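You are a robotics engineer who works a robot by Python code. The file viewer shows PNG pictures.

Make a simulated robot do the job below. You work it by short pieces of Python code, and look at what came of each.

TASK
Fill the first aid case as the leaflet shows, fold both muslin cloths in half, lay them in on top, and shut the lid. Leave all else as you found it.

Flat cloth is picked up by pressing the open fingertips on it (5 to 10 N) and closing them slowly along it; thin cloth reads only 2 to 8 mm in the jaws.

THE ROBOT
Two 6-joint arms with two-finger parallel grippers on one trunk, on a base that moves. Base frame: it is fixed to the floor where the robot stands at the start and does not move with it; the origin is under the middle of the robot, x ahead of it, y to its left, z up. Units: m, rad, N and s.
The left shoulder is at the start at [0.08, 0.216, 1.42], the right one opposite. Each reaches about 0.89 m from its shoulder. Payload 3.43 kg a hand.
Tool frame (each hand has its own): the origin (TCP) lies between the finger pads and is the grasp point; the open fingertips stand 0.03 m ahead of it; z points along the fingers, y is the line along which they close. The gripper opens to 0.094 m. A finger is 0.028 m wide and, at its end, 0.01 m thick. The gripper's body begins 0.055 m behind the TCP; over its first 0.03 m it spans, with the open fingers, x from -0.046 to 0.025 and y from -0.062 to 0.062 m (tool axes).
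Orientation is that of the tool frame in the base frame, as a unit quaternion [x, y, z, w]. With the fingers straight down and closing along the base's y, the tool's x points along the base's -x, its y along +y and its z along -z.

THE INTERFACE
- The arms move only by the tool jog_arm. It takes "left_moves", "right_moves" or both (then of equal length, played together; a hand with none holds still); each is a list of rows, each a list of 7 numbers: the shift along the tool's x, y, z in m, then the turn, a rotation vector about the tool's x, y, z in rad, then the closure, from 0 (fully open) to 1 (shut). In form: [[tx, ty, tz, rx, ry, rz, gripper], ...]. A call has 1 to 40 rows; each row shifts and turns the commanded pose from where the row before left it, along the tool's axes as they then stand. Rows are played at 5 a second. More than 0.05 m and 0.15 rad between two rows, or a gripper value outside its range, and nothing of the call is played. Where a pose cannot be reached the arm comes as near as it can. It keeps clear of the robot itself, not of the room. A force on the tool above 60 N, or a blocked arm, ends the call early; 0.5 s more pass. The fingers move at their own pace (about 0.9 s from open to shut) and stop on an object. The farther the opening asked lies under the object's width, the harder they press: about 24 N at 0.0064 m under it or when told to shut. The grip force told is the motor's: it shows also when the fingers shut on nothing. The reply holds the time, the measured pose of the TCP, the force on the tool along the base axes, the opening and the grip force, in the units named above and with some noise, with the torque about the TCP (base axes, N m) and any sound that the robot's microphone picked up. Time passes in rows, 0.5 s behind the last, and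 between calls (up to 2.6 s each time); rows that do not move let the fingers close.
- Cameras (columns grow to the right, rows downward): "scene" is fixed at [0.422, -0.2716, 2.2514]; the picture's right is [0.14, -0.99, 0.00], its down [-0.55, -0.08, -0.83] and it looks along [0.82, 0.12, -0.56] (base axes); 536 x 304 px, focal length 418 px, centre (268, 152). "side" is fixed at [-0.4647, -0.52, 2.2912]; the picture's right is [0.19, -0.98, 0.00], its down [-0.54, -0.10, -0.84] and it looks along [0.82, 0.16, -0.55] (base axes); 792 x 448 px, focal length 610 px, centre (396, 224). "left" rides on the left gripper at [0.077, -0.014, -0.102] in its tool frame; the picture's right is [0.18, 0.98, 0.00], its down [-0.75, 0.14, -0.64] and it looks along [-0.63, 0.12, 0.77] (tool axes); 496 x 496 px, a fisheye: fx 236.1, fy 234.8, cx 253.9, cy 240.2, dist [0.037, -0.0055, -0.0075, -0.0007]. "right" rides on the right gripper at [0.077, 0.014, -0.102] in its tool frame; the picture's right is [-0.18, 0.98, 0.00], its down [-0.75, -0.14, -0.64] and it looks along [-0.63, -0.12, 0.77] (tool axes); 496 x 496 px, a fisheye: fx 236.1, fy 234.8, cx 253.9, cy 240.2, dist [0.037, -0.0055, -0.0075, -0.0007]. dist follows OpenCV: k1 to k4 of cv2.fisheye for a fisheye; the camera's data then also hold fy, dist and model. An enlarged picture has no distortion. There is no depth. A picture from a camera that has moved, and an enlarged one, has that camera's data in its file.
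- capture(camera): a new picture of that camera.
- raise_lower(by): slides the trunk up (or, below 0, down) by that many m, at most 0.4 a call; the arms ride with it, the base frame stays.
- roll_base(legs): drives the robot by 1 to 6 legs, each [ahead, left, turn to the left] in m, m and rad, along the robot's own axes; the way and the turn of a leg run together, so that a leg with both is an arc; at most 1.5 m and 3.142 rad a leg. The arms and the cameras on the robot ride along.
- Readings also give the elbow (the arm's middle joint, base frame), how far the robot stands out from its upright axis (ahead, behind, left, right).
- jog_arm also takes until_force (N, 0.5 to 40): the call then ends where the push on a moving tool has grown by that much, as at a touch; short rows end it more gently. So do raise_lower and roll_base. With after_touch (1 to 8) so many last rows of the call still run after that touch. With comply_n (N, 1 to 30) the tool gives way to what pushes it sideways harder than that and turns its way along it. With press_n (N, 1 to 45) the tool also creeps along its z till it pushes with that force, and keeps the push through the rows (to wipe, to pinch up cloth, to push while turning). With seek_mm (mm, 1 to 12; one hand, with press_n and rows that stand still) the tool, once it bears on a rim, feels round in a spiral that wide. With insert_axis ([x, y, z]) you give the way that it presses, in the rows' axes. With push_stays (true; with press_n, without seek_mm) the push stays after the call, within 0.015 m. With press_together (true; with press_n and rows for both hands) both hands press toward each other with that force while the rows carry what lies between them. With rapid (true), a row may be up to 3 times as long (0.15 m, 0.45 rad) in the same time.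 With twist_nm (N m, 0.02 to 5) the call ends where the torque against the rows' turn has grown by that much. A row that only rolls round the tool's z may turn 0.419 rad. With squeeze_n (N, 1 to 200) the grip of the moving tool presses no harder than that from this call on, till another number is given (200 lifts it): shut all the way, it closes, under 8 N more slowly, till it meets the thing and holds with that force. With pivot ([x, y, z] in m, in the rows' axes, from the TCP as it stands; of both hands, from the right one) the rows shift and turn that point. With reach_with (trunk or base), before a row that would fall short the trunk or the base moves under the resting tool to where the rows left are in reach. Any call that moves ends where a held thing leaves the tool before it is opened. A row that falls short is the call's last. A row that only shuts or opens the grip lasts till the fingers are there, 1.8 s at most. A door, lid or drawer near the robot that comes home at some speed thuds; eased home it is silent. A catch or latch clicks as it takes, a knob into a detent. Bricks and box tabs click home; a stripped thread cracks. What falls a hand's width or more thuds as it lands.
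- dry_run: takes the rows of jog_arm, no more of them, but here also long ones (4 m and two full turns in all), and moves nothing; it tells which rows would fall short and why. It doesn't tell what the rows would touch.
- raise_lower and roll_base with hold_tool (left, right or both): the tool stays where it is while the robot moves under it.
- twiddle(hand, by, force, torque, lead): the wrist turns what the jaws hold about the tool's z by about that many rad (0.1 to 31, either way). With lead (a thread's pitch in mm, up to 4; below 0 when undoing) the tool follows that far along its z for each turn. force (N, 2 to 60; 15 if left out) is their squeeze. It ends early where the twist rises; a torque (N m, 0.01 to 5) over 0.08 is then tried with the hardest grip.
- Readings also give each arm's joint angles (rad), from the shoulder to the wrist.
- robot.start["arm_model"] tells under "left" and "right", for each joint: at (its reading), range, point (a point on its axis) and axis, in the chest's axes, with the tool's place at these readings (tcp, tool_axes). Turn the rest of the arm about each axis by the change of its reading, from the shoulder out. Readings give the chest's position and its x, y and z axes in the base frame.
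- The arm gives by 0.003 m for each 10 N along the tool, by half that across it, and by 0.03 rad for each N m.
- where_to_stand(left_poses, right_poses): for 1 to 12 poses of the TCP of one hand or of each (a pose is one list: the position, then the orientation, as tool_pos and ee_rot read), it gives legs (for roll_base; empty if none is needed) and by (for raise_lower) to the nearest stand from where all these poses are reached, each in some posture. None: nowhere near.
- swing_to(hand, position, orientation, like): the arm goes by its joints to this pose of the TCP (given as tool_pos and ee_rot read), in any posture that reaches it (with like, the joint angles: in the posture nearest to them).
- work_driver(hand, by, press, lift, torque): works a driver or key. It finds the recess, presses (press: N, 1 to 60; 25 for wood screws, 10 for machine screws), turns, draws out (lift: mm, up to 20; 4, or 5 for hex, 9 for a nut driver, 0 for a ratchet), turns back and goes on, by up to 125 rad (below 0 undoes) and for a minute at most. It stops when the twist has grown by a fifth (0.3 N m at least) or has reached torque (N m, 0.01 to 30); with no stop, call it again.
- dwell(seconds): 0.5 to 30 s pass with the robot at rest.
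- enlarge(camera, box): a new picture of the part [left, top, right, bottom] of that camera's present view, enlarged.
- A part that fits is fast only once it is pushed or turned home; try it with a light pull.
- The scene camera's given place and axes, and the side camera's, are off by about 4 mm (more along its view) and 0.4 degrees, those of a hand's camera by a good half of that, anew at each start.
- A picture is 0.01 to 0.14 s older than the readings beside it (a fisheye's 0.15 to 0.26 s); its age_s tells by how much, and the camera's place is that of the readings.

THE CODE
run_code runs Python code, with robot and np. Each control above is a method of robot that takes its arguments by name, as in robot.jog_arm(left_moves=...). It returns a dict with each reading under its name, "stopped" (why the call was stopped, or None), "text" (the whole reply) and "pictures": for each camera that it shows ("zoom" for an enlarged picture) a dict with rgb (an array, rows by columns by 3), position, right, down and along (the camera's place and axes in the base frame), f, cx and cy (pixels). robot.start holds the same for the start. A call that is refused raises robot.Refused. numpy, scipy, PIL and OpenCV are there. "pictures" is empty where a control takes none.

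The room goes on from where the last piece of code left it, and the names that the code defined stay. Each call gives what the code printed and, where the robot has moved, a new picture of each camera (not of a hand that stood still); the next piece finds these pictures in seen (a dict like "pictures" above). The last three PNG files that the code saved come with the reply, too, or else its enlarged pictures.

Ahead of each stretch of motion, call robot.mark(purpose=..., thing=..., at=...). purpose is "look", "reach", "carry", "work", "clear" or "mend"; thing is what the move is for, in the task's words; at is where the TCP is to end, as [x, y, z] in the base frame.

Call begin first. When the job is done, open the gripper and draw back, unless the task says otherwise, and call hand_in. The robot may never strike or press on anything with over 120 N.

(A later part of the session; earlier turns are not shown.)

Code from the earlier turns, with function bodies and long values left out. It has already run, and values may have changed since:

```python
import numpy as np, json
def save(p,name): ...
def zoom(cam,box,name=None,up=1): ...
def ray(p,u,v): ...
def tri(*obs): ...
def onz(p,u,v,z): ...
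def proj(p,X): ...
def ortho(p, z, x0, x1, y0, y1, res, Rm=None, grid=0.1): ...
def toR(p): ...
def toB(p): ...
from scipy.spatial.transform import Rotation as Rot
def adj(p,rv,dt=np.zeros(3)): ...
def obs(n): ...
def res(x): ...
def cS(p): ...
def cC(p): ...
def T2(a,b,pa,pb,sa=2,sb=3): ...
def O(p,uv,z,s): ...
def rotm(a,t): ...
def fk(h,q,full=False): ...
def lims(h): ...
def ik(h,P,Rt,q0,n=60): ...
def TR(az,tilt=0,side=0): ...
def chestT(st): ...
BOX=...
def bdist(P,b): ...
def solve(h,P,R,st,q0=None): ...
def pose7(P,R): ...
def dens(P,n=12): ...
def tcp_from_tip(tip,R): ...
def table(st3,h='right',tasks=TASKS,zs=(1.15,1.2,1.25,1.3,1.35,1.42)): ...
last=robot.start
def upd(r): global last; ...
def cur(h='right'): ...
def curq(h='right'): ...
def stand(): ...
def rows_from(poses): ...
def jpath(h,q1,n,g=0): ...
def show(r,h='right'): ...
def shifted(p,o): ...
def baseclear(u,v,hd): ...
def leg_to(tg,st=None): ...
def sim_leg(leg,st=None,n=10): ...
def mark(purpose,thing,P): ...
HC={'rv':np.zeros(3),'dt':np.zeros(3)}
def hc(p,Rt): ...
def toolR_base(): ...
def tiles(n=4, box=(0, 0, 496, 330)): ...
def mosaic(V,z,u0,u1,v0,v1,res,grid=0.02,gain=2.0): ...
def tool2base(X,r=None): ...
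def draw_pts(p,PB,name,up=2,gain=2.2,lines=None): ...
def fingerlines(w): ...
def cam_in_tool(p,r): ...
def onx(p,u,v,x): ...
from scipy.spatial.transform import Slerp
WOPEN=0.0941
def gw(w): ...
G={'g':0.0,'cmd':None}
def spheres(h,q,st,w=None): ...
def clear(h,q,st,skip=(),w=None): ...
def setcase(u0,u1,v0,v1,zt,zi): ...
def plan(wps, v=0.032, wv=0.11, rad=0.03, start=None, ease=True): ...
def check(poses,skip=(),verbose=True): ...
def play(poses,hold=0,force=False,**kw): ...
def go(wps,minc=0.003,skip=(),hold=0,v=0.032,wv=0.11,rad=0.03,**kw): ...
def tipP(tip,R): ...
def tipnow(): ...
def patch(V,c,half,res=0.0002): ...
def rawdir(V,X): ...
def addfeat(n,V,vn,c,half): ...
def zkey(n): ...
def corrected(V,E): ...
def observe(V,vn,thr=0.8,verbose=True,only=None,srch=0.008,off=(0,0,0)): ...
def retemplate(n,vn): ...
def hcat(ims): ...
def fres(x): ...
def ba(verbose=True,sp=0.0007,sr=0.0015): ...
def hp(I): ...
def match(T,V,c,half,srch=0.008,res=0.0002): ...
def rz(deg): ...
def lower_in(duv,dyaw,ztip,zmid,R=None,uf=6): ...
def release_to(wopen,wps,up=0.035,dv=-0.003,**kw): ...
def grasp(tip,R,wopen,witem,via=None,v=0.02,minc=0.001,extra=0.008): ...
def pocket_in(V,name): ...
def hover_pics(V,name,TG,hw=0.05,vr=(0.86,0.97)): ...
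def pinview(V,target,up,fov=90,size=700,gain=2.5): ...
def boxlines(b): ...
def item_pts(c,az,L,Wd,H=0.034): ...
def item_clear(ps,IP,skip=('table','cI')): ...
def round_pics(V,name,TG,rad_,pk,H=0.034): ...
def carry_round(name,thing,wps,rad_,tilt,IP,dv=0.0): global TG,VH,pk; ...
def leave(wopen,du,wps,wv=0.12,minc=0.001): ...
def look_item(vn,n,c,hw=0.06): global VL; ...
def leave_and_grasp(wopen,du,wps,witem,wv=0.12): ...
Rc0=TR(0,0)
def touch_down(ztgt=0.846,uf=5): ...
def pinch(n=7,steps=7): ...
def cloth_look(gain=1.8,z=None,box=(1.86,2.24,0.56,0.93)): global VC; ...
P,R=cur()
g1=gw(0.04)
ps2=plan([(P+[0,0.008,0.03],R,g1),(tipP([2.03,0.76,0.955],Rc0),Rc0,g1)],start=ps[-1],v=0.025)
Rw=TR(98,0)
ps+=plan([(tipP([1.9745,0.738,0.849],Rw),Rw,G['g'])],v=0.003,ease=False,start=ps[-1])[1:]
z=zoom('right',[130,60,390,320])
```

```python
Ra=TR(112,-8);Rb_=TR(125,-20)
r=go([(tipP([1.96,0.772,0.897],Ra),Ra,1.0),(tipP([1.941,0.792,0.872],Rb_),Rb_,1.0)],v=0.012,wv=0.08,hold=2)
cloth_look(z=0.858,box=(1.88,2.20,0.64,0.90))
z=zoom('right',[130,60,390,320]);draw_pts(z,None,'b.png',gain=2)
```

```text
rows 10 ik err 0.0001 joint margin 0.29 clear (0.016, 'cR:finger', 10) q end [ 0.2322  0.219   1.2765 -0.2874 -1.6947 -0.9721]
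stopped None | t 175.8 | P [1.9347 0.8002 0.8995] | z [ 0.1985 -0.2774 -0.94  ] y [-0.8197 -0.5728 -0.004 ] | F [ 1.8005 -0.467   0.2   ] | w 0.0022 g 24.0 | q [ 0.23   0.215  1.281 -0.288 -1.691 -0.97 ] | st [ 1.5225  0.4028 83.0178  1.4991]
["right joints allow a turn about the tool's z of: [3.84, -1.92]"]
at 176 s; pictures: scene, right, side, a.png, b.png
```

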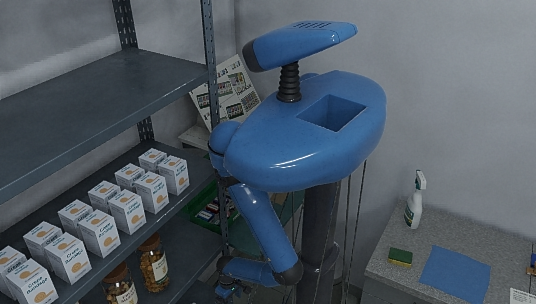

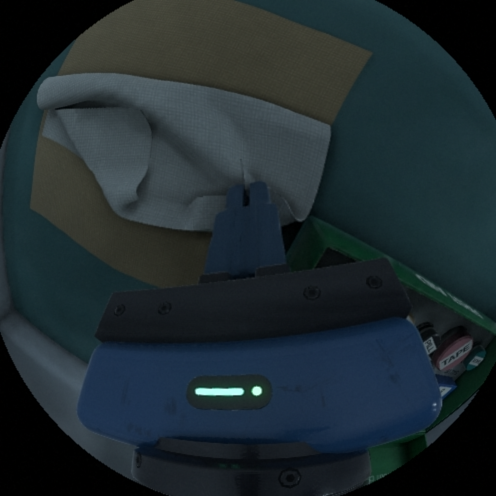

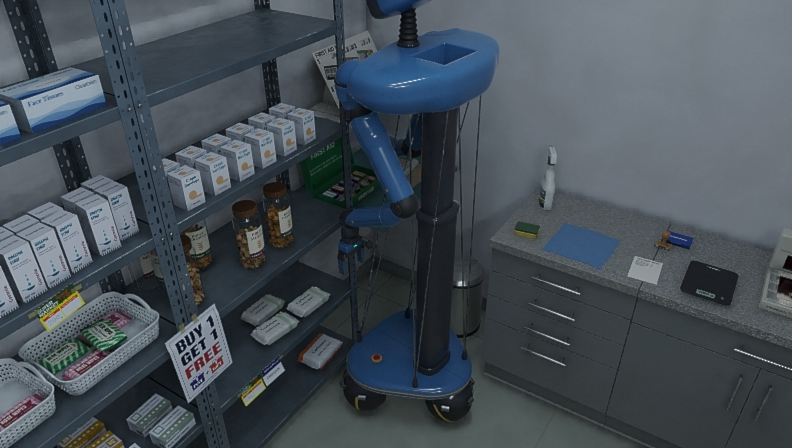

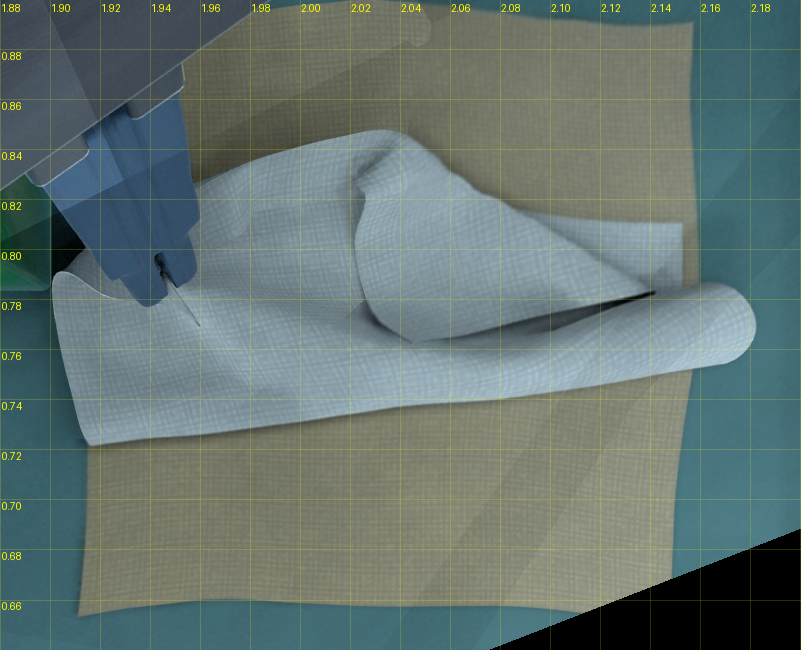

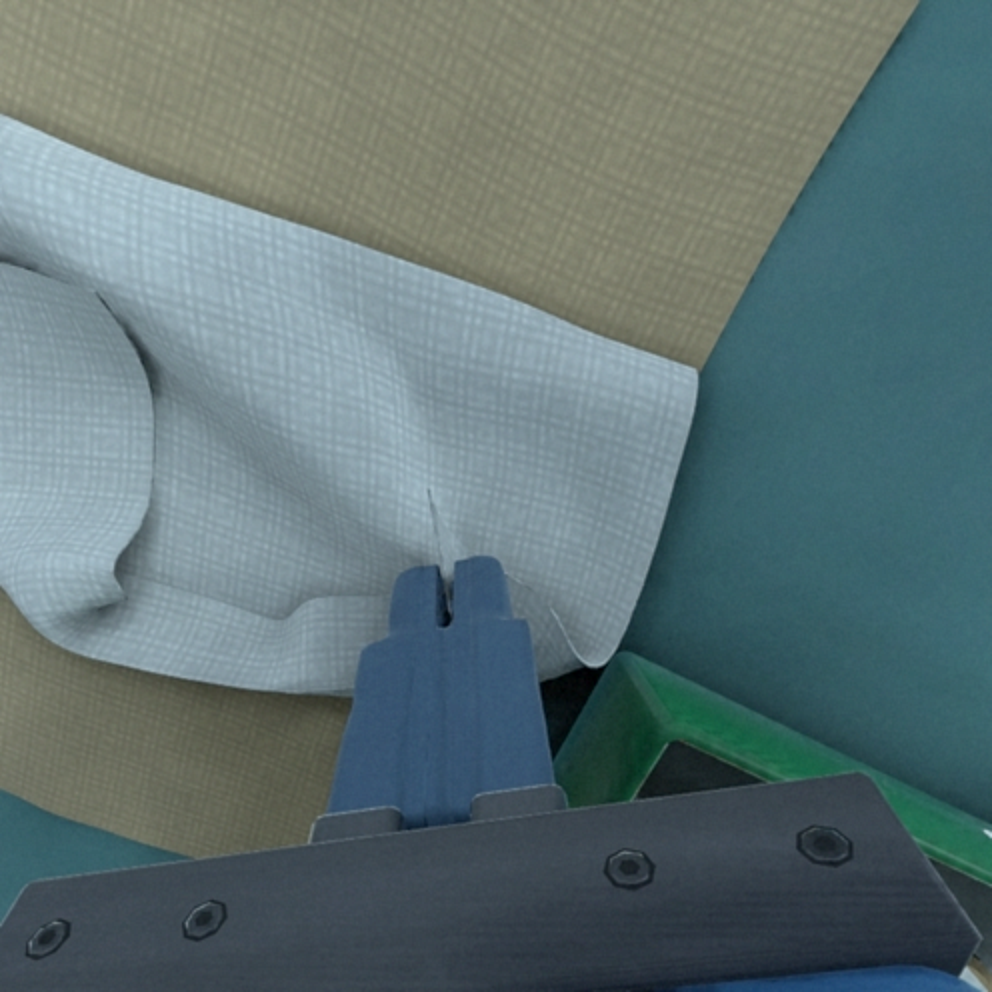

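```python
def TD(dirdeg,tilt,roll):
    # fingers lean by tilt toward the room direction dirdeg; roll = azimuth the hand looks to when upright
    a=np.radians(dirdeg);return rotm([np.sin(a),-np.cos(a),0],np.radians(tilt))@TR(roll,0)
print(TD(90,30,0)[:,2],TD(90,30,90)-TR(90,30))
def armarm(ql,qr_,st):
    A_=spheres('left',ql,st,0.03);B_=spheres('right',qr_,st,0.03);D=np.linalg.norm(A_[:,None,:3]-B_[None,:,:3],axis=2)-A_[:,None,3]-B_[None,:,3];return float(D.min())
def solve_any(h,P,R,st):
    best=None;Rc,tc=chestT(st);Pc=Rc.T@(np.array(P)-tc);Rr=Rc.T@R;sy=0.2156 if h=='left' else -0.2156;w=Pc-Rr[:,2]*0.205;a=np.arctan2(w[1]-sy,w[0]-0.08);sg=1 if h=='left' else -1
    for q5 in (0,1,-1):
        for q7 in (0,1.8,-1.8):
            q,e=ik(h,Pc,Rr,[sg*a,0.4,1.4,q5,-1.4,q7],30)
            if best is None or e<best[1]-1e-3: best=(q,e)
            if e<1e-3: return q,e
    return best
def evalK(st,L,R_):
    ql,el=solve_any('left',tipP(L[0],L[1]),L[1],st);qr_,er=solve_any('right',tipP(R_[0],R_[1]),R_[1],st)
    return 'eL %.3f eR %.3f'%(el,er),clear('left',ql,st,w=0.03),clear('right',qr_,st,w=0.03),round(armarm(ql,qr_,st),3),np.round(ql,2),np.round(qr_,2)
for s3 in ((1.50,0.335,56),(1.47,0.325,48),(1.505,0.35,62)):
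  print(s3,baseclear(*s3))
  for zs in (1.30,1.37):
    st=(*s3,zs)
    print(' K1',zs,*evalK(st,((1.93,0.76,0.853),TR(0,5)),((2.148,0.78,0.853),TR(0,15))))
    print(' K2',zs,*evalK(st,((1.92,0.76,1.04),TD(75,50,40)),((2.138,0.76,1.04),TD(65,50,20))))
    print(' K3',zs,*evalK(st,((1.652,0.93,1.0),TD(100,62,110)),((1.868,0.93,1.0),TD(85,62,60))))
    print(' K4',zs,*evalK(st,((1.652,0.83,0.905),TD(100,40,110)),((1.868,0.83,0.905),TD(85,40,60))))
```

```text
[ 0.     0.5   -0.866] [[-0.  0. -0.]
 [ 0. -0.  0.]
 [ 0.  0.  0.]]
(1.5, 0.335, 56) 0.02772194535622918
 K1 1.3 eL 0.000 eR 0.000 (0.011, 'cR:finger') (0.074, 'wallu:hand') 0.04 [-0.56  0.75  1.01  0.04 -1.69 -0.41] [ 0.04  0.86  0.79 -0.21 -1.5   0.94]
 K2 1.3 eL 0.000 eR 0.000 (0.116, 'rack:upper') (0.08, 'wallu:finger') 0.039 [-0.85  0.61  1.62 -0.8  -1.74  0.22] [ 0.23  0.5   1.82  0.29 -1.49  0.51]
 K3 1.3 eL 0.000 eR 0.000 (0.022, 'rack:fore') (0.033, 'lid2:finger') 0.048 [-0.41  0.19  2.02 -0.96 -1.58  1.01] [-0.32  0.38  1.73  0.19 -1.05  0.25]
 K4 1.3 eL 0.000 eR 0.000 (0.005, 'cF:finger') (0.0, 'cR:finger') 0.05 [-0.51  0.08  2.07 -0.69 -1.84  1.15] [-0.28  0.25  1.84  0.15 -1.41  0.23]
 K1 1.37 eL 0.000 eR 0.000 (0.011, 'cR:finger') (0.074, 'wallu:hand') 0.04 [-0.56  0.76  0.78  0.04 -1.46 -0.42] [ 0.04  0.97  0.34 -0.23 -1.17  1.02]
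 K2 1.37 eL 0.000 eR 0.000 (0.116, 'rack:upper') (0.08, 'wallu:finger') 0.039 [-0.85  0.52  1.53 -0.79 -1.62  0.35] [ 0.23  0.4   1.74  0.3  -1.32  0.45]
 K3 1.37 eL 0.000 eR 0.000 (0.022, 'rack:fore') (0.033, 'lid2:finger') 0.048 [-0.41  0.11  1.88 -0.96 -1.46  1.19] [-0.32  0.32  1.6   0.22 -0.85  0.2 ]
 K4 1.37 eL 0.000 eR 0.000 (0.005, 'cF:finger') (0.0, 'cR:finger') 0.05 [-0.51  0.01  1.92 -0.66 -1.66  1.29] [-0.28  0.2   1.69  0.16 -1.2   0.2 ]
(1.47, 0.325, 48) 0.02461606103070778
 K1 1.3 eL 0.000 eR 0.027 (0.011, 'cR:finger') (0.087, 'table:hand') 0.025 [-0.44  0.75  1.02  0.03 -1.69 -0.4 ] [-0.09  1.24  0.03 -0.22 -1.12  1.01]
 K2 1.3 eL 0.000 eR 0.000 (0.112, 'rack:upper') (0.08, 'wallu:finger') 0.039 [-0.73  0.62  1.61 -0.81 -1.74  0.23] [ 0.08  0.63  1.58  0.29 -1.39  0.48]
 K3 1.3 eL 0.000 eR 0.000 (0.02, 'rack:fore') (0.033, 'lid2:finger') 0.048 [-0.29  0.18  2.02 -0.97 -1.59  1.02] [-0.4   0.51  1.52  0.26 -0.98  0.17]
 K4 1.3 eL 0.000 eR 0.000 (0.005, 'cF:finger') (0.0, 'cR:finger') 0.05 [-0.39  0.08  2.08 -0.7  -1.85  1.16] [-0.36  0.39  1.64  0.19 -1.35  0.18]
 K1 1.37 eL 0.000 eR 0.044 (0.011, 'cR:finger') (0.095, 'table:hand') 0.014 [-0.44  0.76  0.78  0.03 -1.46 -0.4 ] [-0.09  0.89  0.56 -0.21 -1.23  0.96]
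 K2 1.37 eL 0.000 eR 0.000 (0.112, 'rack:upper') (0.08, 'wallu:finger') 0.039 [-0.73  0.53  1.52 -0.79 -1.62  0.36] [ 0.08  0.55  1.49  0.31 -1.22  0.43]
 K3 1.37 eL 0.000 eR 0.000 (0.019, 'rack:fore') (0.033, 'lid2:finger') 0.048 [-0.29  0.11  1.89 -0.97 -1.47  1.2 ] [-0.4   0.46  1.37  0.3  -0.79  0.1 ]
 K4 1.37 eL 0.000 eR 0.000 (0.005, 'cF:finger') (0.0, 'cR:finger') 0.05 [-0.39  0.01  1.92 -0.67 -1.68  1.31] [-0.36  0.34  1.49  0.2  -1.16  0.14]
(1.505, 0.35, 62) 0.04058553413228472
 K1 1.3 eL 0.000 eR 0.000 (0.011, 'cR:finger') (0.074, 'wallu:hand') 0.04 [-0.68  0.8   0.92  0.03 -1.64 -0.4 ] [ 0.17  0.71  1.08 -0.21 -1.62  0.89]
 K2 1.3 eL 0.000 eR 0.000 (0.115, 'rack:upper') (0.08, 'wallu:finger') 0.039 [-0.96  0.64  1.56 -0.8  -1.72  0.25] [ 0.38  0.43  1.95  0.33 -1.56  0.49]
 K3 1.3 eL 0.000 eR 0.000 (0.02, 'rack:fore') (0.033, 'lid2:finger') 0.048 [-0.54  0.22  1.98 -0.97 -1.59  1.03] [-0.21  0.28  1.88  0.19 -1.1   0.26]
 K4 1.3 eL 0.000 eR 0.000 (0.005, 'cF:finger') (0.0, 'cR:finger') 0.05 [-0.63  0.11  2.03 -0.7  -1.84  1.17] [-0.16  0.15  1.98  0.15 -1.45  0.23]
 K1 1.37 eL 0.000 eR 0.000 (0.011, 'cR:finger') (0.075, 'wallu:hand') 0.04 [-0.68  0.84  0.64  0.04 -1.39 -0.41] [ 0.17  0.71  0.86 -0.21 -1.41  0.93]
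 K2 1.37 eL 0.000 eR 0.000 (0.115, 'rack:upper') (0.08, 'wallu:finger') 0.039 [-0.96  0.56  1.47 -0.79 -1.6   0.37] [ 0.38  0.32  1.86  0.33 -1.37  0.43]
 K3 1.37 eL 0.000 eR 0.000 (0.019, 'rack:fore') (0.033, 'lid2:finger') 0.048 [-0.54  0.14  1.84 -0.97 -1.47  1.21] [-0.21  0.21  1.75  0.22 -0.9   0.21]
 K4 1.37 eL 0.000 eR 0.000 (0.005, 'cF:finger') (0.0, 'cR:finger') 0.05 [-0.63  0.04  1.88 -0.67 -1.67  1.31] [-0.16  0.09  1.83  0.16 -1.24  0.2 ]
at 176 s; pictures: none, as the robot has not moved
```

```python
s3=stand()[:3]
for zs in (1.30,1.34,1.38,1.42):
    st=(*s3,zs)
    print(' K1',zs,*evalK(st,((1.932,0.75,0.853),TR(0,15)),((2.148,0.78,0.853),TR(0,15))))
    print(' K2',zs,*evalK(st,((1.92,0.76,1.04),TD(70,50,30)),((2.138,0.76,1.04),TD(60,50,10))))
    print(' K3',zs,*evalK(st,((1.652,0.93,1.0),TD(105,62,110)),((1.866,0.93,1.0),TD(92,62,60))))
    print(' K4',zs,*evalK(st,((1.652,0.835,0.91),TD(105,40,110)),((1.866,0.835,0.91),TD(92,40,60))))
```

```text
K1 1.3 eL 0.000 eR 0.000 (0.007, 'cF:finger') (0.074, 'wallu:hand') 0.019 [-1.04  0.79  0.92  0.1  -1.47 -0.41] [ 0.69  0.38  1.64 -0.19 -1.82  0.7 ]
 K2 1.3 eL 0.000 eR 0.000 (0.117, 'rack:upper') (0.075, 'table:upper') 0.008 [-1.3   0.7   1.46 -0.74 -1.62  0.12] [ 0.99  0.23  2.28  0.45 -1.72  0.54]
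 K3 1.3 eL 0.000 eR 0.000 (0.021, 'rack:fore') (0.034, 'lid2:finger') 0.051 [-0.93  0.35  1.79 -1.03 -1.63  1.05] [ 0.32 -0.03  2.29  0.44 -1.26  0.18]
 K4 1.3 eL 0.000 eR 0.000 (0.013, 'cF:finger') (0.003, 'cR:finger') 0.052 [-1.    0.24  1.87 -0.72 -1.87  1.16] [ 0.38 -0.16  2.34  0.33 -1.56  0.13]
 K1 1.34 eL 0.000 eR 0.000 (0.007, 'cF:finger') (0.074, 'wallu:hand') 0.025 [-1.04  0.8   0.78  0.11 -1.34 -0.42] [ 0.69  0.35  1.55 -0.18 -1.71  0.72]
 K2 1.34 eL 0.000 eR 0.000 (0.117, 'rack:upper') (0.083, 'wallu:finger') 0.011 [-1.3   0.65  1.41 -0.74 -1.55  0.19] [ 0.99  0.15  2.23  0.44 -1.6   0.48]
 K3 1.34 eL 0.000 eR 0.000 (0.023, 'rack:fore') (0.034, 'lid2:finger') 0.051 [-0.93  0.31  1.71 -1.02 -1.57  1.14] [ 0.32 -0.09  2.21  0.47 -1.13  0.11]
 K4 1.34 eL 0.000 eR 0.000 (0.013, 'cF:finger') (0.003, 'cR:finger') 0.052 [-1.    0.2   1.79 -0.7  -1.78  1.24] [ 0.38 -0.21  2.25  0.34 -1.43  0.08]
 K1 1.38 eL 0.000 eR 0.000 (0.007, 'cF:finger') (0.074, 'wallu:hand') 0.037 [-1.04  0.85  0.56  0.11 -1.17 -0.44] [ 0.69  0.33  1.45 -0.18 -1.59  0.74]
 K2 1.38 eL 0.000 eR 0.000 (0.118, 'rack:upper') (0.083, 'wallu:finger') 0.013 [-1.3   0.61  1.35 -0.74 -1.47  0.26] [ 0.99  0.08  2.17  0.44 -1.47  0.42]
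 K3 1.38 eL 0.000 eR 0.000 (0.022, 'rack:fore') (0.034, 'lid2:finger') 0.051 [-0.93  0.28  1.63 -1.03 -1.51  1.24] [ 0.32 -0.13  2.12  0.5  -1.02  0.04]
 K4 1.38 eL 0.000 eR 0.000 (0.013, 'cF:finger') (0.003, 'cR:finger') 0.052 [-1.    0.18  1.7  -0.69 -1.68  1.32] [ 0.38 -0.24  2.15  0.35 -1.3   0.04]
 K1 1.42 eL 0.009 eR 0.000 (0.01, 'cR:finger') (0.074, 'wallu:hand') 0.045 [-1.04  0.85  0.43  0.12 -1.04 -0.46] [ 0.69  0.33  1.33 -0.18 -1.47  0.76]
 K2 1.42 eL 0.000 eR 0.000 (0.119, 'rack:upper') (0.083, 'wallu:finger') 0.015 [-1.3   0.59  1.27 -0.75 -1.39  0.33] [ 0.99  0.02  2.09  0.45 -1.36  0.36]
 K3 1.42 eL 0.000 eR 0.000 (0.021, 'rack:fore') (0.034, 'lid2:finger') 0.051 [-0.93  0.26  1.53 -1.04 -1.45  1.35] [ 0.32 -0.16  2.01  0.54 -0.9  -0.04]
 K4 1.42 eL 0.000 eR 0.000 (0.013, 'cF:finger') (0.003, 'cR:finger') 0.052 [-1.    0.16  1.59 -0.68 -1.59  1.4 ] [ 0.38 -0.26  2.04  0.36 -1.18 -0.01]
at 176 s; pictures: none, as the robot has not moved
```

```python
def TS(side,tilt,yaw=0,az=0): return rz(yaw)@rotm([1,0,0],np.radians(side))@TR(az,tilt)
def score(st,Lp,Rp_,x,seeds,t0=(10,10)):
    RL,RR=TS(*x[:3]),TS(*x[3:]);ql,el=solve('left',tipP(Lp,RL),RL,st,seeds[0]);qr_,er=solve('right',tipP(Rp_,RR),RR,st,seeds[1])
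    cl,cr=clear('left',ql,st,skip=('cR','cF','cI'),w=0.01),clear('right',qr_,st,skip=('cR','cF','cI'),w=0.01);aa=armarm(ql,qr_,st)
    jm=min(np.minimum(q-lims(h)[:,0],lims(h)[:,1]-q).min() for h,q in (('left',ql),('right',qr_)))
    dev=[np.degrees(np.arccos(np.clip((R_@TR(0,t).T)[0,0],-1,1))) for R_,t in ((RL,t0[0]),(RR,t0[1]))]
    s=-50*(el+er)+min(cl[0],0.03)+min(cr[0],0.03)+min(aa,0.045)+0.1*min(jm,0.15)-1e-5*(dev[0]**2+dev[1]**2)
    return s,(round(el+er,4),cl,cr,round(aa,3),round(jm,2),np.round(dev)),(ql,qr_)
rng=np.random.default_rng(0)
def opt(st,Lp,Rp_,x0,seeds,n=150,lo=(0,-45,-40,0,-45,-40),hi=(72,30,60,72,30,60)):
    x=np.array(x0,float);b=score(st,Lp,Rp_,x,seeds)
    for i in range(n):
        y=np.clip(x+rng.normal(0,8 if i<n/2 else 3,6)*(rng.random(6)<0.5),lo,hi);c=score(st,Lp,Rp_,y,b[2])
        if c[0]>b[0]: x,b=y,c
    return np.round(x),b
st=(*s3,1.38);seeds=([-1.04,0.85,0.56,0.11,-1.17,-0.44],[0.69,0.33,1.45,-0.18,-1.59,0.74])
import time;t_=time.time()
for n,Lp,Rp_,x0 in [('mid',(1.93,0.77,0.95),(2.14,0.77,0.95),(15,10,0,15,10,0)),('K2',(1.90,0.80,1.04),(2.11,0.80,1.04),(40,5,0,40,5,0)),('K23',(1.78,0.88,1.04),(1.99,0.88,1.04),(55,-10,0,55,-5,0)),('K3',(1.66,0.93,1.0),(1.868,0.93,1.0),(60,-20,0,60,-10,0)),('K4',(1.66,0.835,0.91),(1.868,0.835,0.91),(40,-20,0,40,-10,0))]:
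    x,b=opt(st,Lp,Rp_,x0,seeds,100);seeds=b[2];print(n,x,b[1],np.round(b[2],2).tolist(),round(time.time()-t_))
```

```text
mid [ 9. 14. -7. 15.  9.  3.] (0.0, (0.05, 'rack:upper'), (0.068, 'wallu:hand'), 0.065, np.float64(0.18), array([8., 4.])) [[-1.05, 0.77, 1.01, -0.02, -1.48, -0.54], [0.84, 0.32, 1.78, 0.14, -1.83, 0.63]] 0
K2 [34.  7. -2. 40. 13.  5.] (0.0, (0.081, 'rack:upper'), (0.103, 'wallu:hand'), 0.048, np.float64(0.31), array([2., 4.])) [[-1.16, 0.73, 1.27, -0.52, -1.65, -0.49], [0.91, 0.21, 2.08, 0.48, -1.7, 0.75]] 1
K23 [43.  7. -3. 65.  3. -3.] (0.0, (0.037, 'rack:fore'), (0.114, 'ledge:hand'), 0.061, np.float64(0.41), array([2., 4.])) [[-0.98, 0.45, 1.7, -0.56, -1.6, -0.74], [0.68, -0.07, 2.16, 0.68, -1.16, 0.9]] 1
K3 [ 68. -17.  -6.  51.   5.  15.] (0.0, (0.03, 'rack:fore'), (0.033, 'lid2:finger'), 0.048, np.float64(0.46), array([22., 20.])) [[-0.96, 0.25, 1.58, -1.14, -1.43, -0.46], [0.36, -0.0, 2.1, 0.5, -1.34, 0.95]] 1
K4 [ 72. -11.  -2.  51.  -3.  -8.] (0.0, (0.032, 'rack:cam'), (0.078, 'table:hand'), 0.046, np.float64(0.42), array([19.,  8.])) [[-1.18, 0.11, 1.44, -1.26, -1.46, -0.08], [0.38, -0.36, 2.14, 0.4, -0.98, 1.1]] 2
at 176 s; pictures: none, as the robot has not moved
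```

```python
import inspect
print(BOX)
print(G, stand())
print(cur('right'), cur('left'))
```

```text
{'rack': ([-1, 0.712, 0], [1.548, 1.11, 2.1]), 'table': ([1.567, 0.572, 0.82], [2.26, 1.12, 0.849]), 'ledge': ([1.733, 0.916, 1.188], [2.25, 1.12, 1.213]), 'leaf': ([1.76, 0.93, 1.2], [2.23, 1.108, 1.48]), 'brk1': ([1.77, 1.0, 1.11], [1.81, 1.108, 1.19]), 'brk2': ([2.16, 1.0, 1.11], [2.21, 1.108, 1.19]), 'wallu': ([2.241, -2, 0], [2.5, 1.3, 2.5]), 'wallv': ([-1, 1.111, 0], [2.5, 1.3, 2.5]), 'cab': ([1.716, -2, 0.82], [2.252, 0.143, 0.87]), 'spray': ([2.07, -0.02, 0.8], [2.2, 0.12, 1.14]), 'lid1': ([1.5795, 0.966, 0.9], [1.898, 1.03, 0.96]), 'lid2': ([1.5795, 0.975, 0.96], [1.898, 1.04, 1.02]), 'lid3': ([1.5795, 0.985, 1.02], [1.898, 1.05, 1.09]), 'cablow': ([1.735, -2, 0], [2.252, 0.138, 0.87]), 'handles': ([1.7, -0.3, 0.2], [1.75, -0.03, 0.8]), 'bin': ([1.89, 0.3, 0], [2.25, 0.56, 0.4]), 'cL': ([1.5795, 0.7875, 0.8], [1.5824999999999998, 0.966, 0.906]), 'cR': ([1.895, 0.7875, 0.8], [1.898, 0.966, 0.906]), 'cF': ([1.5795, 0.7875, 0.8], [1.898, 0.7905, 0.906]), 'cB': ([1.5795, 0.963, 0.8], [1.898, 0.966, 0.906]), 'cI': ([1.5795, 0.7875, 0.8], [1.898, 0.966, 0.8686])}
{'g': 1.0, 'cmd': None, 'held': 0} (np.float64(1.5225117810397752), np.float64(0.4028013612130563), np.float64(83.01776253923454), np.float64(1.4991))
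(array([1.9347, 0.8002, 0.8995]), array([[ 0.5373, -0.8197,  0.1985],
       [-0.7713, -0.5728, -0.2774],
       [ 0.3411, -0.004 , -0.94  ]])) (array([1.3255, 0.5687, 0.8288]), array([[-0.121 , -0.9927, -0.0012],
       [-0.9927,  0.121 , -0.0016],
       [ 0.0017,  0.001 , -1.    ]]))
at 176 s; pictures: none, as the robot has not moved
```

```python
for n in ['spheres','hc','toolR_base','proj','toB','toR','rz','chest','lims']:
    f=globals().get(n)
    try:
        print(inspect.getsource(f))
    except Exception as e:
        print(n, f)
print(HC)
print([k for k in last.keys()])
print(last['text'])
cloth_look()
```

```text
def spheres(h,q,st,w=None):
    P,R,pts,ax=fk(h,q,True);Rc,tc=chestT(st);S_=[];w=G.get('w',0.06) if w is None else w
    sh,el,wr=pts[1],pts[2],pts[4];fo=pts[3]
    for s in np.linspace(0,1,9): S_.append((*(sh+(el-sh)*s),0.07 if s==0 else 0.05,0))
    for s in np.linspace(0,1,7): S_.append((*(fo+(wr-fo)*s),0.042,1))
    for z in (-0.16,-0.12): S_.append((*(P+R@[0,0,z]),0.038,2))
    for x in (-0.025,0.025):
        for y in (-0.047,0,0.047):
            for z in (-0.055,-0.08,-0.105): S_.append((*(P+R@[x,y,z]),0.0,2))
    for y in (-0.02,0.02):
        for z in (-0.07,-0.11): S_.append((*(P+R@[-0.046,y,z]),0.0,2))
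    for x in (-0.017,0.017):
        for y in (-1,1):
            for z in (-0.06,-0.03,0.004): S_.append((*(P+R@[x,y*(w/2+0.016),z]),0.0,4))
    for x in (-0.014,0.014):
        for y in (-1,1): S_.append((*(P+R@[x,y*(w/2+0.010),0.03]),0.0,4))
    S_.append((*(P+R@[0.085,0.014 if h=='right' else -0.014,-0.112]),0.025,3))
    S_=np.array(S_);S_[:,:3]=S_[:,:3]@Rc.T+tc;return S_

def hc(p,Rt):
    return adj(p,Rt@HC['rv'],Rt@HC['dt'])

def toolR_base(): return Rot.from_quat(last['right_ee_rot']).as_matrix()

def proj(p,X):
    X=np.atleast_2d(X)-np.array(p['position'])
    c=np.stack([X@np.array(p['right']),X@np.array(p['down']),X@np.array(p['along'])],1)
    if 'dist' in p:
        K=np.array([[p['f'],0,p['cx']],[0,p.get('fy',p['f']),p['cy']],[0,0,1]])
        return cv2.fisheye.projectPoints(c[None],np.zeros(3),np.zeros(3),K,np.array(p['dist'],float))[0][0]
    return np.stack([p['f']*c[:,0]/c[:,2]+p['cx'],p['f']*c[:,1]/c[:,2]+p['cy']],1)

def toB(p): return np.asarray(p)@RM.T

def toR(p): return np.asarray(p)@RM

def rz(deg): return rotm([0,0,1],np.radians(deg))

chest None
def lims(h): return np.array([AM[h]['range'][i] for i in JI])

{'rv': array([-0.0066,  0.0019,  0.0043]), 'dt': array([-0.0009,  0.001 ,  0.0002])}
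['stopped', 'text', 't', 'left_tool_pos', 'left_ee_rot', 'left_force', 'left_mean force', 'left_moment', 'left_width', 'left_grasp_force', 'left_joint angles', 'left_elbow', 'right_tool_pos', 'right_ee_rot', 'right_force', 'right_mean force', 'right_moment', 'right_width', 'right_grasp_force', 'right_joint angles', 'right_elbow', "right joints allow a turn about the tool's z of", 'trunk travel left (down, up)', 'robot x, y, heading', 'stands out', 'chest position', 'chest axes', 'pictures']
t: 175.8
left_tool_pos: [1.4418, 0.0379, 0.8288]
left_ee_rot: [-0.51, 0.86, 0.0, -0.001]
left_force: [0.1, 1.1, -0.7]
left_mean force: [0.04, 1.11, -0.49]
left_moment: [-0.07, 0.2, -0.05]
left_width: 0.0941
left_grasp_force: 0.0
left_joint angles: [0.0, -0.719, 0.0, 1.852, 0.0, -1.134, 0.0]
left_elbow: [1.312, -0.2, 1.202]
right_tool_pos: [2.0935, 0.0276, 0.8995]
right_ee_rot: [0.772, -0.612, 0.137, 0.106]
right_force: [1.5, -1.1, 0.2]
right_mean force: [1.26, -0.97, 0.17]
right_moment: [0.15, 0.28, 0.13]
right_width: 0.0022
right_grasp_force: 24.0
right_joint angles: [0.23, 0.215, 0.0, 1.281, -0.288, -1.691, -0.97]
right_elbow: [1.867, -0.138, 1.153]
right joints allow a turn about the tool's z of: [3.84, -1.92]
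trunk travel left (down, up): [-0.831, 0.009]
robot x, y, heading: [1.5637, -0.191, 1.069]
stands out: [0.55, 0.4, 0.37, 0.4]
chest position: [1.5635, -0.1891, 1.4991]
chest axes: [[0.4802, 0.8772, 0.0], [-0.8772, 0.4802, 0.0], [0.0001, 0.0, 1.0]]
at 176 s; pictures: a.png
```

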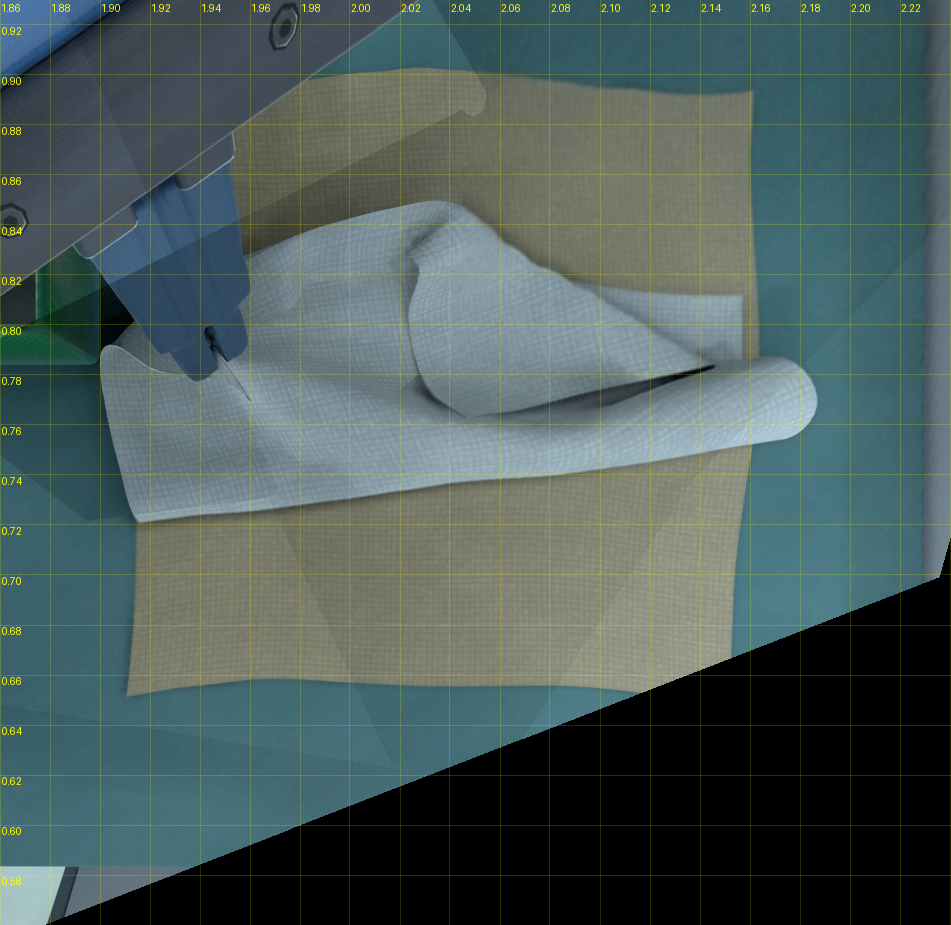

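```python
GL={'g':0.0}
def gof(h): return G['g'] if h=='right' else GL['g']
def tipof(h): P,R=cur(h);return P+R[:,2]*0.03
def _interp(W,T,rad):
    seg=np.diff(T);sl=Slerp(T,Rot.from_matrix([w[1] for w in W]));PP=np.array([w[0] for w in W])
    def pos(t):
        p=np.array([np.interp(t,T,PP[:,k]) for k in range(3)])
        for i in range(1,len(W)-1):
            la,lb=np.linalg.norm(PP[i]-PP[i-1]),np.linalg.norm(PP[i+1]-PP[i])
            if min(la,lb)<1e-4: continue
            r_=min(rad,la/2,lb/2);ta,tb=T[i]-seg[i-1]*r_/la,T[i]+seg[i]*r_/lb
            if ta<t<tb:
                s=0.5*(t-ta)/(T[i]-ta) if t<T[i] else 0.5+0.5*(t-T[i])/(tb-T[i])
                A_=PP[i]+(PP[i-1]-PP[i])*r_/la;B_=PP[i]+(PP[i+1]-PP[i])*r_/lb;p=(1-s)**2*A_+2*s*(1-s)*PP[i]+s*s*B_
        return p
    def f(t):
        R=sl(min(t,T[-1])).as_matrix();return (pos(t)-R[:,2]*0.03,R,float(np.interp(t,T,[w[2] for w in W])))
    return f
def plan2(WL,WR,v=0.03,wv=0.11,rad=0.03,ease=True,start=None):
    # waypoints are (fingertip, R, grip) for both hands, played together
    s0=start or [(tipof(h),cur(h)[1],gof(h)) for h in ('left','right')]
    A=[s0[0]]+[(np.array(p,float),R,g) for p,R,g in WL];B=[s0[1]]+[(np.array(p,float),R,g) for p,R,g in WR]
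    vs=np.broadcast_to(v,(len(A)-1,))
    sg=lambda W:np.array([max(np.linalg.norm(b[0]-a[0])/v_,Rot.from_matrix(a[1].T@b[1]).magnitude()/wv,1e-3) for a,b,v_ in zip(W[:-1],W[1:],vs)])
    T=np.r_[0,np.cumsum(np.maximum(sg(A),sg(B)))];fa,fb=_interp(A,T,rad),_interp(B,T,rad)
    n=int(np.ceil(T[-1]))+(2 if ease and T[-1]>1 else 0);wt=np.ones(n)
    if ease and n>2:
        wt[0]=0.4;wt[-1]=0.3
        if n>4: wt[1]=0.8;wt[-2]=0.65
    ts=np.r_[0,np.cumsum(wt)/wt.sum()*T[-1]];ts[-1]=T[-1]
    return [fa(t) for t in ts],[fb(t) for t in ts]
def check2(PL,PR,skip=(),st=None,q0=None,verbose=True,each=False):
    st=st or stand();q={'left':curq('left'),'right':curq('right')} if q0 is None else dict(q0);res={h:[0,(9,''),9] for h in q};aa=(9,0)
    for i,pp in enumerate(zip(PL,PR)):
        line=[]
        for h,(P,R,g) in zip(('left','right'),pp):
            q[h],e=solve(h,P,R,st,q[h]);c=clear(h,q[h],st,skip,w=(1-g)*WOPEN);L=lims(h);m=np.minimum(q[h]-L[:,0],L[:,1]-q[h]).min()
            res[h][0]=max(res[h][0],e);res[h][2]=min(res[h][2],m);line+=[round(e,4),c,np.round(q[h],2)]
            if c[0]<res[h][1][0]:res[h][1]=(*c,i)
        d=armarm(q['left'],q['right'],st);aa=min(aa,(round(d,3),i))
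        if each: print(i,*line,round(d,3))
    if verbose:
        print('rows',len(PL)-1,'arm-arm',aa,'max step',[np.round([max(np.linalg.norm(r[:3]) for r in rows_from(X)),max(np.linalg.norm(r[3:6]) for r in rows_from(X))],3) for X in (PL,PR)])
        for h in q: print(h,'ik %.4f'%res[h][0],res[h][1],'jm %.2f'%res[h][2],'q',np.round(q[h],2))
    return max(res[h][0] for h in q),min(res[h][1][0] for h in q),aa[0],q
def show2(r):
    upd(r);print('stopped',r['stopped'],'t',r['t'],'st',np.round(stand(),4))
    for h in ('left','right'):
        P,R=cur(h);print(h,'tip',tipof(h),'z',R[:,2],'y',R[:,1],'F',toR(np.array(r[h+'_force'])),'w',r[h+'_width'],'g',r[h+'_grasp_force'],'q',curq(h))
    extra=[l for l in r['text'].split('\n') if not any(l.startswith(k) for k in ('t:','left_','right_','trunk travel','robot x','stands out','chest ','left joints','right joints'))]
    if extra: print(extra)
def play2(PL,PR,hold=0,**kw):
    rl=rows_from(PL)+[[0,0,0,0,0,0,float(PL[-1][2])]]*hold;rr=rows_from(PR)+[[0,0,0,0,0,0,float(PR[-1][2])]]*hold
    r=robot.jog_arm(left_moves=rl,right_moves=rr,**kw);GL['g']=PL[-1][2];G['g']=PR[-1][2];show2(r);return r

# right: pay out the tab, open, rise to the look pose
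P0,R0_=cur('right');t0=tipof('right');d=np.array([np.cos(np.radians(100)),np.sin(np.radians(100)),0])
ps=[(P0,R0_,1.0),(P0,R0_,gw(0.006))]
ps+=plan([(P0+d*0.035+[0.004,0,0],R0_,gw(0.008))],v=0.012,start=ps[-1],ease=False)[1:]
Rlook=TS(10,10,0)
ps+=plan([(P0+d*0.045+[0.012,0,0.035],R0_,gw(0.022)),(tipP((1.99,0.83,0.97),TR(95,-10)),TR(95,-10),gw(0.03)),(tipP((2.14,0.79,1.02),Rlook),Rlook,gw(0.034))],start=ps[-1],wv=0.12)[1:]
print(len(ps)-1);check(ps)
st=stand();RLl=TS(9,14,-7);ql,e=solve('left',tipP((1.935,0.75,1.025),RLl),RLl,st,[-1.04,0.85,0.6,0.1,-1.2,-0.44]);print(ql,e,clear('left',ql,st))
n=len(ps)-1
pl=jpath('left',ql,n,0)
check2(pl,ps,each=True)
```

```text
27
rows 27 ik err 0.0002 joint margin 0.10 clear (-0.008, 'ledge:fore', 9) q end [ 0.7542  0.3228  1.6185  0.0203 -1.696   0.7149]
[-1.0825  0.7579  0.8929 -0.0206 -1.3621 -0.5065] 4.5911763040911575e-06 (0.059, 'rack:upper')
0 0.0 (0.095, 'rack:hand') [-0.   -0.72  1.85 -0.   -1.13  0.  ] 0.0 (0.015, 'cR:finger') [ 0.23  0.22  1.28 -0.29 -1.69 -0.97] 0.291
1 0.0 (0.083, 'rack:hand') [-0.02 -0.69  1.83 -0.   -1.14 -0.01] 0.0 (0.013, 'cR:finger') [ 0.23  0.22  1.28 -0.29 -1.69 -0.97] 0.291
2 0.0 (0.069, 'rack:hand') [-0.05 -0.65  1.81 -0.   -1.14 -0.02] 0.0 (0.012, 'cR:finger') [ 0.22  0.25  1.23 -0.29 -1.68 -0.95] 0.291
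3 0.0 (0.053, 'rack:hand') [-0.08 -0.61  1.78 -0.   -1.15 -0.04] 0.0 (0.011, 'cR:finger') [ 0.21  0.28  1.18 -0.28 -1.67 -0.94] 0.291
4 0.0 (0.036, 'rack:hand') [-0.11 -0.57  1.75 -0.   -1.16 -0.05] 0.0 (0.01, 'cR:finger') [ 0.2   0.32  1.13 -0.28 -1.66 -0.93] 0.291
5 0.0 (0.017, 'rack:hand') [-0.15 -0.52  1.72 -0.   -1.17 -0.07] 0.0002 (0.01, 'cR:finger') [ 0.2   0.32  1.16 -0.28 -1.69 -0.94] 0.291
6 0.0 (-0.003, 'rack:hand') [-0.19 -0.46  1.68 -0.   -1.17 -0.09] 0.0 (0.022, 'cR:finger') [ 0.21  0.33  1.22 -0.29 -1.75 -0.97] 0.291
7 0.0 (-0.023, 'rack:hand') [-0.23 -0.4   1.65 -0.   -1.18 -0.11] 0.0 (0.007, 'ledge:fore') [ 0.25  0.34  1.27 -0.25 -1.79 -0.9 ] 0.291
8 0.0 (-0.045, 'rack:finger') [-0.27 -0.34  1.61 -0.01 -1.19 -0.13] 0.0 (-0.004, 'ledge:fore') [ 0.29  0.34  1.31 -0.21 -1.83 -0.84] 0.291
9 0.0 (-0.069, 'rack:finger') [-0.32 -0.28  1.57 -0.01 -1.2  -0.15] 0.0 (-0.008, 'ledge:fore') [ 0.33  0.34  1.35 -0.18 -1.86 -0.77] 0.291
10 0.0 (-0.092, 'rack:finger') [-0.37 -0.22  1.53 -0.01 -1.21 -0.17] 0.0 (-0.003, 'ledge:fore') [ 0.37  0.35  1.39 -0.14 -1.89 -0.7 ] 0.291
11 0.0 (-0.111, 'rack:finger') [-0.42 -0.15  1.48 -0.01 -1.22 -0.2 ] 0.0 (0.006, 'ledge:fore') [ 0.41  0.35  1.42 -0.1  -1.91 -0.63] 0.291
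12 0.0 (-0.103, 'rack:finger') [-0.47 -0.08  1.44 -0.01 -1.23 -0.22] 0.0 (0.014, 'ledge:fore') [ 0.44  0.35  1.44 -0.08 -1.91 -0.54] 0.291
13 0.0 (-0.08, 'rack:fore') [-0.52 -0.01  1.39 -0.01 -1.24 -0.24] 0.0 (0.023, 'ledge:fore') [ 0.47  0.35  1.46 -0.07 -1.9  -0.46] 0.291
14 0.0 (-0.064, 'rack:fore') [-0.57  0.05  1.35 -0.01 -1.25 -0.26] 0.0 (0.032, 'ledge:fore') [ 0.5   0.35  1.48 -0.05 -1.9  -0.37] 0.282
15 0.0 (-0.057, 'rack:fore') [-0.62  0.12  1.31 -0.01 -1.26 -0.29] 0.0 (0.041, 'ledge:fore') [ 0.52  0.34  1.49 -0.03 -1.89 -0.28] 0.263
16 0.0 (-0.053, 'rack:fore') [-0.67  0.19  1.26 -0.01 -1.27 -0.31] 0.0 (0.05, 'ledge:fore') [ 0.55  0.34  1.51 -0.02 -1.87 -0.19] 0.243
17 0.0 (-0.037, 'rack:fore') [-0.71  0.26  1.22 -0.01 -1.28 -0.33] 0.0 (0.06, 'ledge:fore') [ 0.58  0.34  1.52 -0.01 -1.86 -0.11] 0.223
18 0.0 (-0.025, 'rack:fore') [-0.76  0.32  1.18 -0.01 -1.29 -0.36] 0.0 (0.069, 'ledge:fore') [ 0.6   0.33  1.54  0.01 -1.84 -0.02] 0.202
19 0.0 (-0.016, 'rack:fore') [-0.81  0.38  1.14 -0.02 -1.3  -0.38] 0.0 (0.078, 'ledge:fore') [ 0.62  0.33  1.55  0.02 -1.83  0.07] 0.182
20 0.0 (0.0, 'rack:fore') [-0.85  0.44  1.1  -0.02 -1.31 -0.4 ] 0.0 (0.083, 'ledge:hand') [ 0.65  0.33  1.57  0.02 -1.81  0.16] 0.16
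21 0.0 (0.01, 'rack:fore') [-0.89  0.5   1.06 -0.02 -1.32 -0.42] 0.0 (0.085, 'ledge:hand') [ 0.67  0.33  1.58  0.03 -1.79  0.25] 0.138
22 0.0 (0.026, 'rack:fore') [-0.93  0.55  1.03 -0.02 -1.33 -0.44] 0.0 (0.088, 'ledge:hand') [ 0.69  0.32  1.59  0.03 -1.77  0.34] 0.118
23 0.0 (0.044, 'rack:fore') [-0.97  0.6   0.99 -0.02 -1.34 -0.45] 0.0 (0.091, 'ledge:hand') [ 0.71  0.32  1.6   0.03 -1.76  0.44] 0.101
24 0.0 (0.047, 'rack:upper') [-1.    0.65  0.96 -0.02 -1.35 -0.47] 0.0 (0.085, 'wallu:hand') [ 0.72  0.32  1.61  0.03 -1.74  0.53] 0.081
25 0.0 (0.049, 'rack:upper') [-1.03  0.69  0.94 -0.02 -1.35 -0.48] 0.0 (0.078, 'wallu:hand') [ 0.74  0.32  1.61  0.03 -1.72  0.62] 0.062
26 0.0 (0.054, 'rack:upper') [-1.06  0.73  0.91 -0.02 -1.36 -0.5 ] 0.0002 (0.075, 'wallu:hand') [ 0.75  0.32  1.62  0.02 -1.7   0.69] 0.044
27 0.0 (0.059, 'rack:upper') [-1.08  0.76  0.89 -0.02 -1.36 -0.51] 0.0 (0.073, 'wallu:hand') [ 0.75  0.32  1.62  0.02 -1.7   0.71] 0.028
rows 27 arm-arm (0.028, 27) max step [array([0.039, 0.075]), array([0.024, 0.114])]
left ik 0.0000 (-0.111, 'rack:finger', 11) jm 0.43 q [-1.08  0.76  0.89 -0.02 -1.36 -0.51]
right ik 0.0002 (-0.008, 'ledge:fore', 9) jm 0.10 q [ 0.75  0.32  1.62  0.02 -1.7   0.71]
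at 176 s; pictures: none, as the robot has not moved
```

```python
P0,R0_=cur('right');d=np.array([np.cos(np.radians(100)),np.sin(np.radians(100)),0])
preR=[(P0,R0_,1.0),(P0,R0_,gw(0.006))]
preR+=plan([(P0+d*0.035+[0.004,0,0],R0_,gw(0.008))],v=0.012,start=preR[-1],ease=False)[1:]
PL0,RL0=cur('left');preL=[(PL0,RL0,0.0)]*len(preR)
tR=preR[-1][0]+R0_[:,2]*0.03
Rlook=TS(15,9,3);RLl=TS(9,14,-7)
WR=[(tR+[0.012,0.008,0.03],R0_,gw(0.022)),((2.0,0.81,0.94),TR(105,-12),gw(0.03)),((2.08,0.78,0.98),TR(60,0),gw(0.034)),((2.145,0.78,1.02),Rlook,gw(0.034))]
WL=[((1.35,0.565,0.825),TR(80,0),0.05),((1.47,0.555,0.93),TR(55,0),0.25),((1.70,0.60,1.0),TR(20,8),0.5),((1.925,0.745,1.02),RLl,gw(0.034))]
PL,PR=plan2(WL,WR,v=0.036,wv=0.12,rad=0.08,start=[(tipof('left'),RL0,0.0),(tR,R0_,gw(0.008))])
PL=preL+PL[1:];PR=preR+PR[1:]
check2(PL,PR,each=True)
print(robot.dry_run(left_moves=rows_from(PL),right_moves=rows_from(PR))['text'])
```

```text
0 0.0 (0.095, 'rack:hand') [-0.   -0.72  1.85 -0.   -1.13  0.  ] 0.0 (0.015, 'cR:finger') [ 0.23  0.22  1.28 -0.29 -1.69 -0.97] 0.291
1 0.0 (0.095, 'rack:hand') [-0.   -0.72  1.85 -0.   -1.13  0.  ] 0.0 (0.013, 'cR:finger') [ 0.23  0.22  1.28 -0.29 -1.69 -0.97] 0.291
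2 0.0 (0.095, 'rack:hand') [-0.   -0.72  1.85 -0.   -1.13  0.  ] 0.0 (0.012, 'cR:finger') [ 0.22  0.25  1.23 -0.29 -1.68 -0.95] 0.291
3 0.0 (0.095, 'rack:hand') [-0.   -0.72  1.85 -0.   -1.13  0.  ] 0.0 (0.011, 'cR:finger') [ 0.21  0.28  1.18 -0.28 -1.67 -0.94] 0.291
4 0.0 (0.095, 'rack:hand') [-0.   -0.72  1.85 -0.   -1.13  0.  ] 0.0 (0.01, 'cR:finger') [ 0.2   0.32  1.13 -0.28 -1.66 -0.93] 0.291
5 0.0 (0.096, 'rack:hand') [-0.15 -0.73  1.89 -0.   -1.16  0.13] 0.0002 (0.012, 'cR:finger') [ 0.21  0.32  1.16 -0.28 -1.69 -0.94] 0.291
6 0.0 (0.098, 'rack:hand') [-0.44 -0.74  1.96  0.   -1.22  0.38] 0.0 (0.024, 'cR:finger') [ 0.23  0.33  1.21 -0.28 -1.74 -0.97] 0.291
7 0.0001 (0.1, 'rack:hand') [-0.72 -0.73  2.04  0.   -1.3   0.56] 0.0 (0.018, 'ledge:fore') [ 0.27  0.33  1.25 -0.26 -1.76 -0.94] 0.291
8 0.0001 (0.101, 'rack:hand') [-0.91 -0.7   2.1   0.   -1.4   0.66] 0.0 (0.013, 'ledge:fore') [ 0.31  0.32  1.29 -0.23 -1.79 -0.91] 0.291
9 0.0 (0.103, 'rack:hand') [-1.03 -0.65  2.15  0.   -1.5   0.68] 0.0 (0.013, 'ledge:fore') [ 0.35  0.32  1.33 -0.2  -1.81 -0.88] 0.291
10 0.0 (0.103, 'rack:hand') [-1.1  -0.58  2.18  0.   -1.6   0.66] 0.0 (0.016, 'ledge:fore') [ 0.4   0.32  1.36 -0.17 -1.83 -0.85] 0.265
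11 0.0 (0.103, 'rack:hand') [-1.15 -0.51  2.2  -0.   -1.68  0.62] 0.0 (0.023, 'ledge:fore') [ 0.44  0.32  1.38 -0.15 -1.84 -0.8 ] 0.239
12 0.0 (0.098, 'rack:hand') [-1.18 -0.43  2.19 -0.01 -1.73  0.57] 0.0 (0.032, 'ledge:fore') [ 0.48  0.32  1.41 -0.12 -1.85 -0.72] 0.214
13 0.0 (0.092, 'rack:hand') [-1.2  -0.35  2.17 -0.01 -1.78  0.5 ] 0.0 (0.042, 'ledge:fore') [ 0.51  0.32  1.43 -0.1  -1.85 -0.65] 0.188
14 0.0 (0.088, 'rack:hand') [-1.21 -0.26  2.13 -0.02 -1.81  0.42] 0.0 (0.053, 'ledge:fore') [ 0.55  0.32  1.45 -0.08 -1.85 -0.57] 0.163
15 0.0 (0.096, 'rack:hand') [-1.22 -0.18  2.09 -0.02 -1.83  0.34] 0.0 (0.064, 'ledge:fore') [ 0.59  0.32  1.47 -0.06 -1.85 -0.49] 0.138
16 0.0 (0.104, 'rack:fore') [-1.22 -0.09  2.04 -0.02 -1.84  0.26] 0.0 (0.075, 'ledge:fore') [ 0.62  0.32  1.49 -0.03 -1.85 -0.41] 0.114
17 0.0 (0.102, 'rack:fore') [-1.21 -0.01  1.97 -0.02 -1.84  0.16] 0.0 (0.085, 'ledge:fore') [ 0.65  0.32  1.5  -0.01 -1.84 -0.33] 0.093
18 0.0 (0.099, 'rack:fore') [-1.2   0.07  1.91 -0.02 -1.83  0.08] 0.0 (0.094, 'ledge:fore') [ 0.68  0.33  1.52  0.01 -1.83 -0.24] 0.075
19 0.0 (0.097, 'rack:fore') [-1.19  0.13  1.84 -0.02 -1.81  0.01] 0.0 (0.1, 'wallu:hand') [ 0.7   0.32  1.53  0.03 -1.82 -0.15] 0.061
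20 0.0 (0.093, 'rack:fore') [-1.18  0.2   1.76 -0.03 -1.78 -0.05] 0.0 (0.094, 'wallu:hand') [ 0.73  0.32  1.55  0.05 -1.81 -0.06] 0.048
21 0.0 (0.089, 'rack:fore') [-1.16  0.26  1.67 -0.03 -1.75 -0.12] 0.0 (0.09, 'wallu:hand') [ 0.75  0.32  1.56  0.07 -1.79  0.04] 0.038
22 0.0 (0.085, 'rack:fore') [-1.15  0.33  1.58 -0.03 -1.7  -0.19] 0.0 (0.085, 'wallu:hand') [ 0.76  0.31  1.58  0.09 -1.77  0.13] 0.034
23 0.0 (0.08, 'rack:fore') [-1.13  0.4   1.48 -0.03 -1.66 -0.25] 0.0 (0.079, 'wallu:hand') [ 0.78  0.31  1.59  0.11 -1.76  0.23] 0.037
24 0.0 (0.078, 'rack:fore') [-1.12  0.47  1.37 -0.03 -1.6  -0.32] 0.0 (0.074, 'wallu:hand') [ 0.79  0.31  1.61  0.12 -1.73  0.33] 0.047
25 0.0 (0.08, 'rack:fore') [-1.11  0.54  1.25 -0.03 -1.54 -0.38] 0.0 (0.069, 'wallu:hand') [ 0.81  0.3   1.62  0.13 -1.71  0.43] 0.049
26 0.0 (0.07, 'rack:upper') [-1.09  0.62  1.12 -0.02 -1.47 -0.45] 0.0 (0.066, 'wallu:hand') [ 0.82  0.3   1.64  0.13 -1.69  0.53] 0.045
27 0.0 (0.063, 'rack:upper') [-1.09  0.68  1.01 -0.02 -1.41 -0.49] 0.0 (0.064, 'wallu:hand') [ 0.82  0.3   1.64  0.13 -1.67  0.59] 0.046
28 0.0 (0.061, 'rack:upper') [-1.08  0.71  0.96 -0.02 -1.39 -0.51] 0.0001 (0.064, 'wallu:hand') [ 0.83  0.29  1.65  0.13 -1.67  0.62] 0.047
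rows 28 arm-arm (0.034, 22) max step [array([0.034, 0.093]), array([0.022, 0.114])]
left ik 0.0001 (0.061, 'rack:upper', 28) jm 0.17 q [-1.08  0.71  0.96 -0.02 -1.39 -0.51]
right ik 0.0002 (0.01, 'cR:finger', 4) jm 0.16 q [ 0.83  0.29  1.65  0.13 -1.67  0.62]
left hand would fall short: row 9, 10, 11, 12, 13, 14, 15, 16, 17, 18, 19 (row 9: the arm would meet the robot's body; short by 0.006 m and 0.017 rad; no clear posture reaches the last pose from here; it does with the base -0.071 m ahead and -0.071 to the left and the trunk moved by -0.15; with reach_with the robot looks for a place from which the rows are in reach)
at 176 s; pictures: scene, side
```

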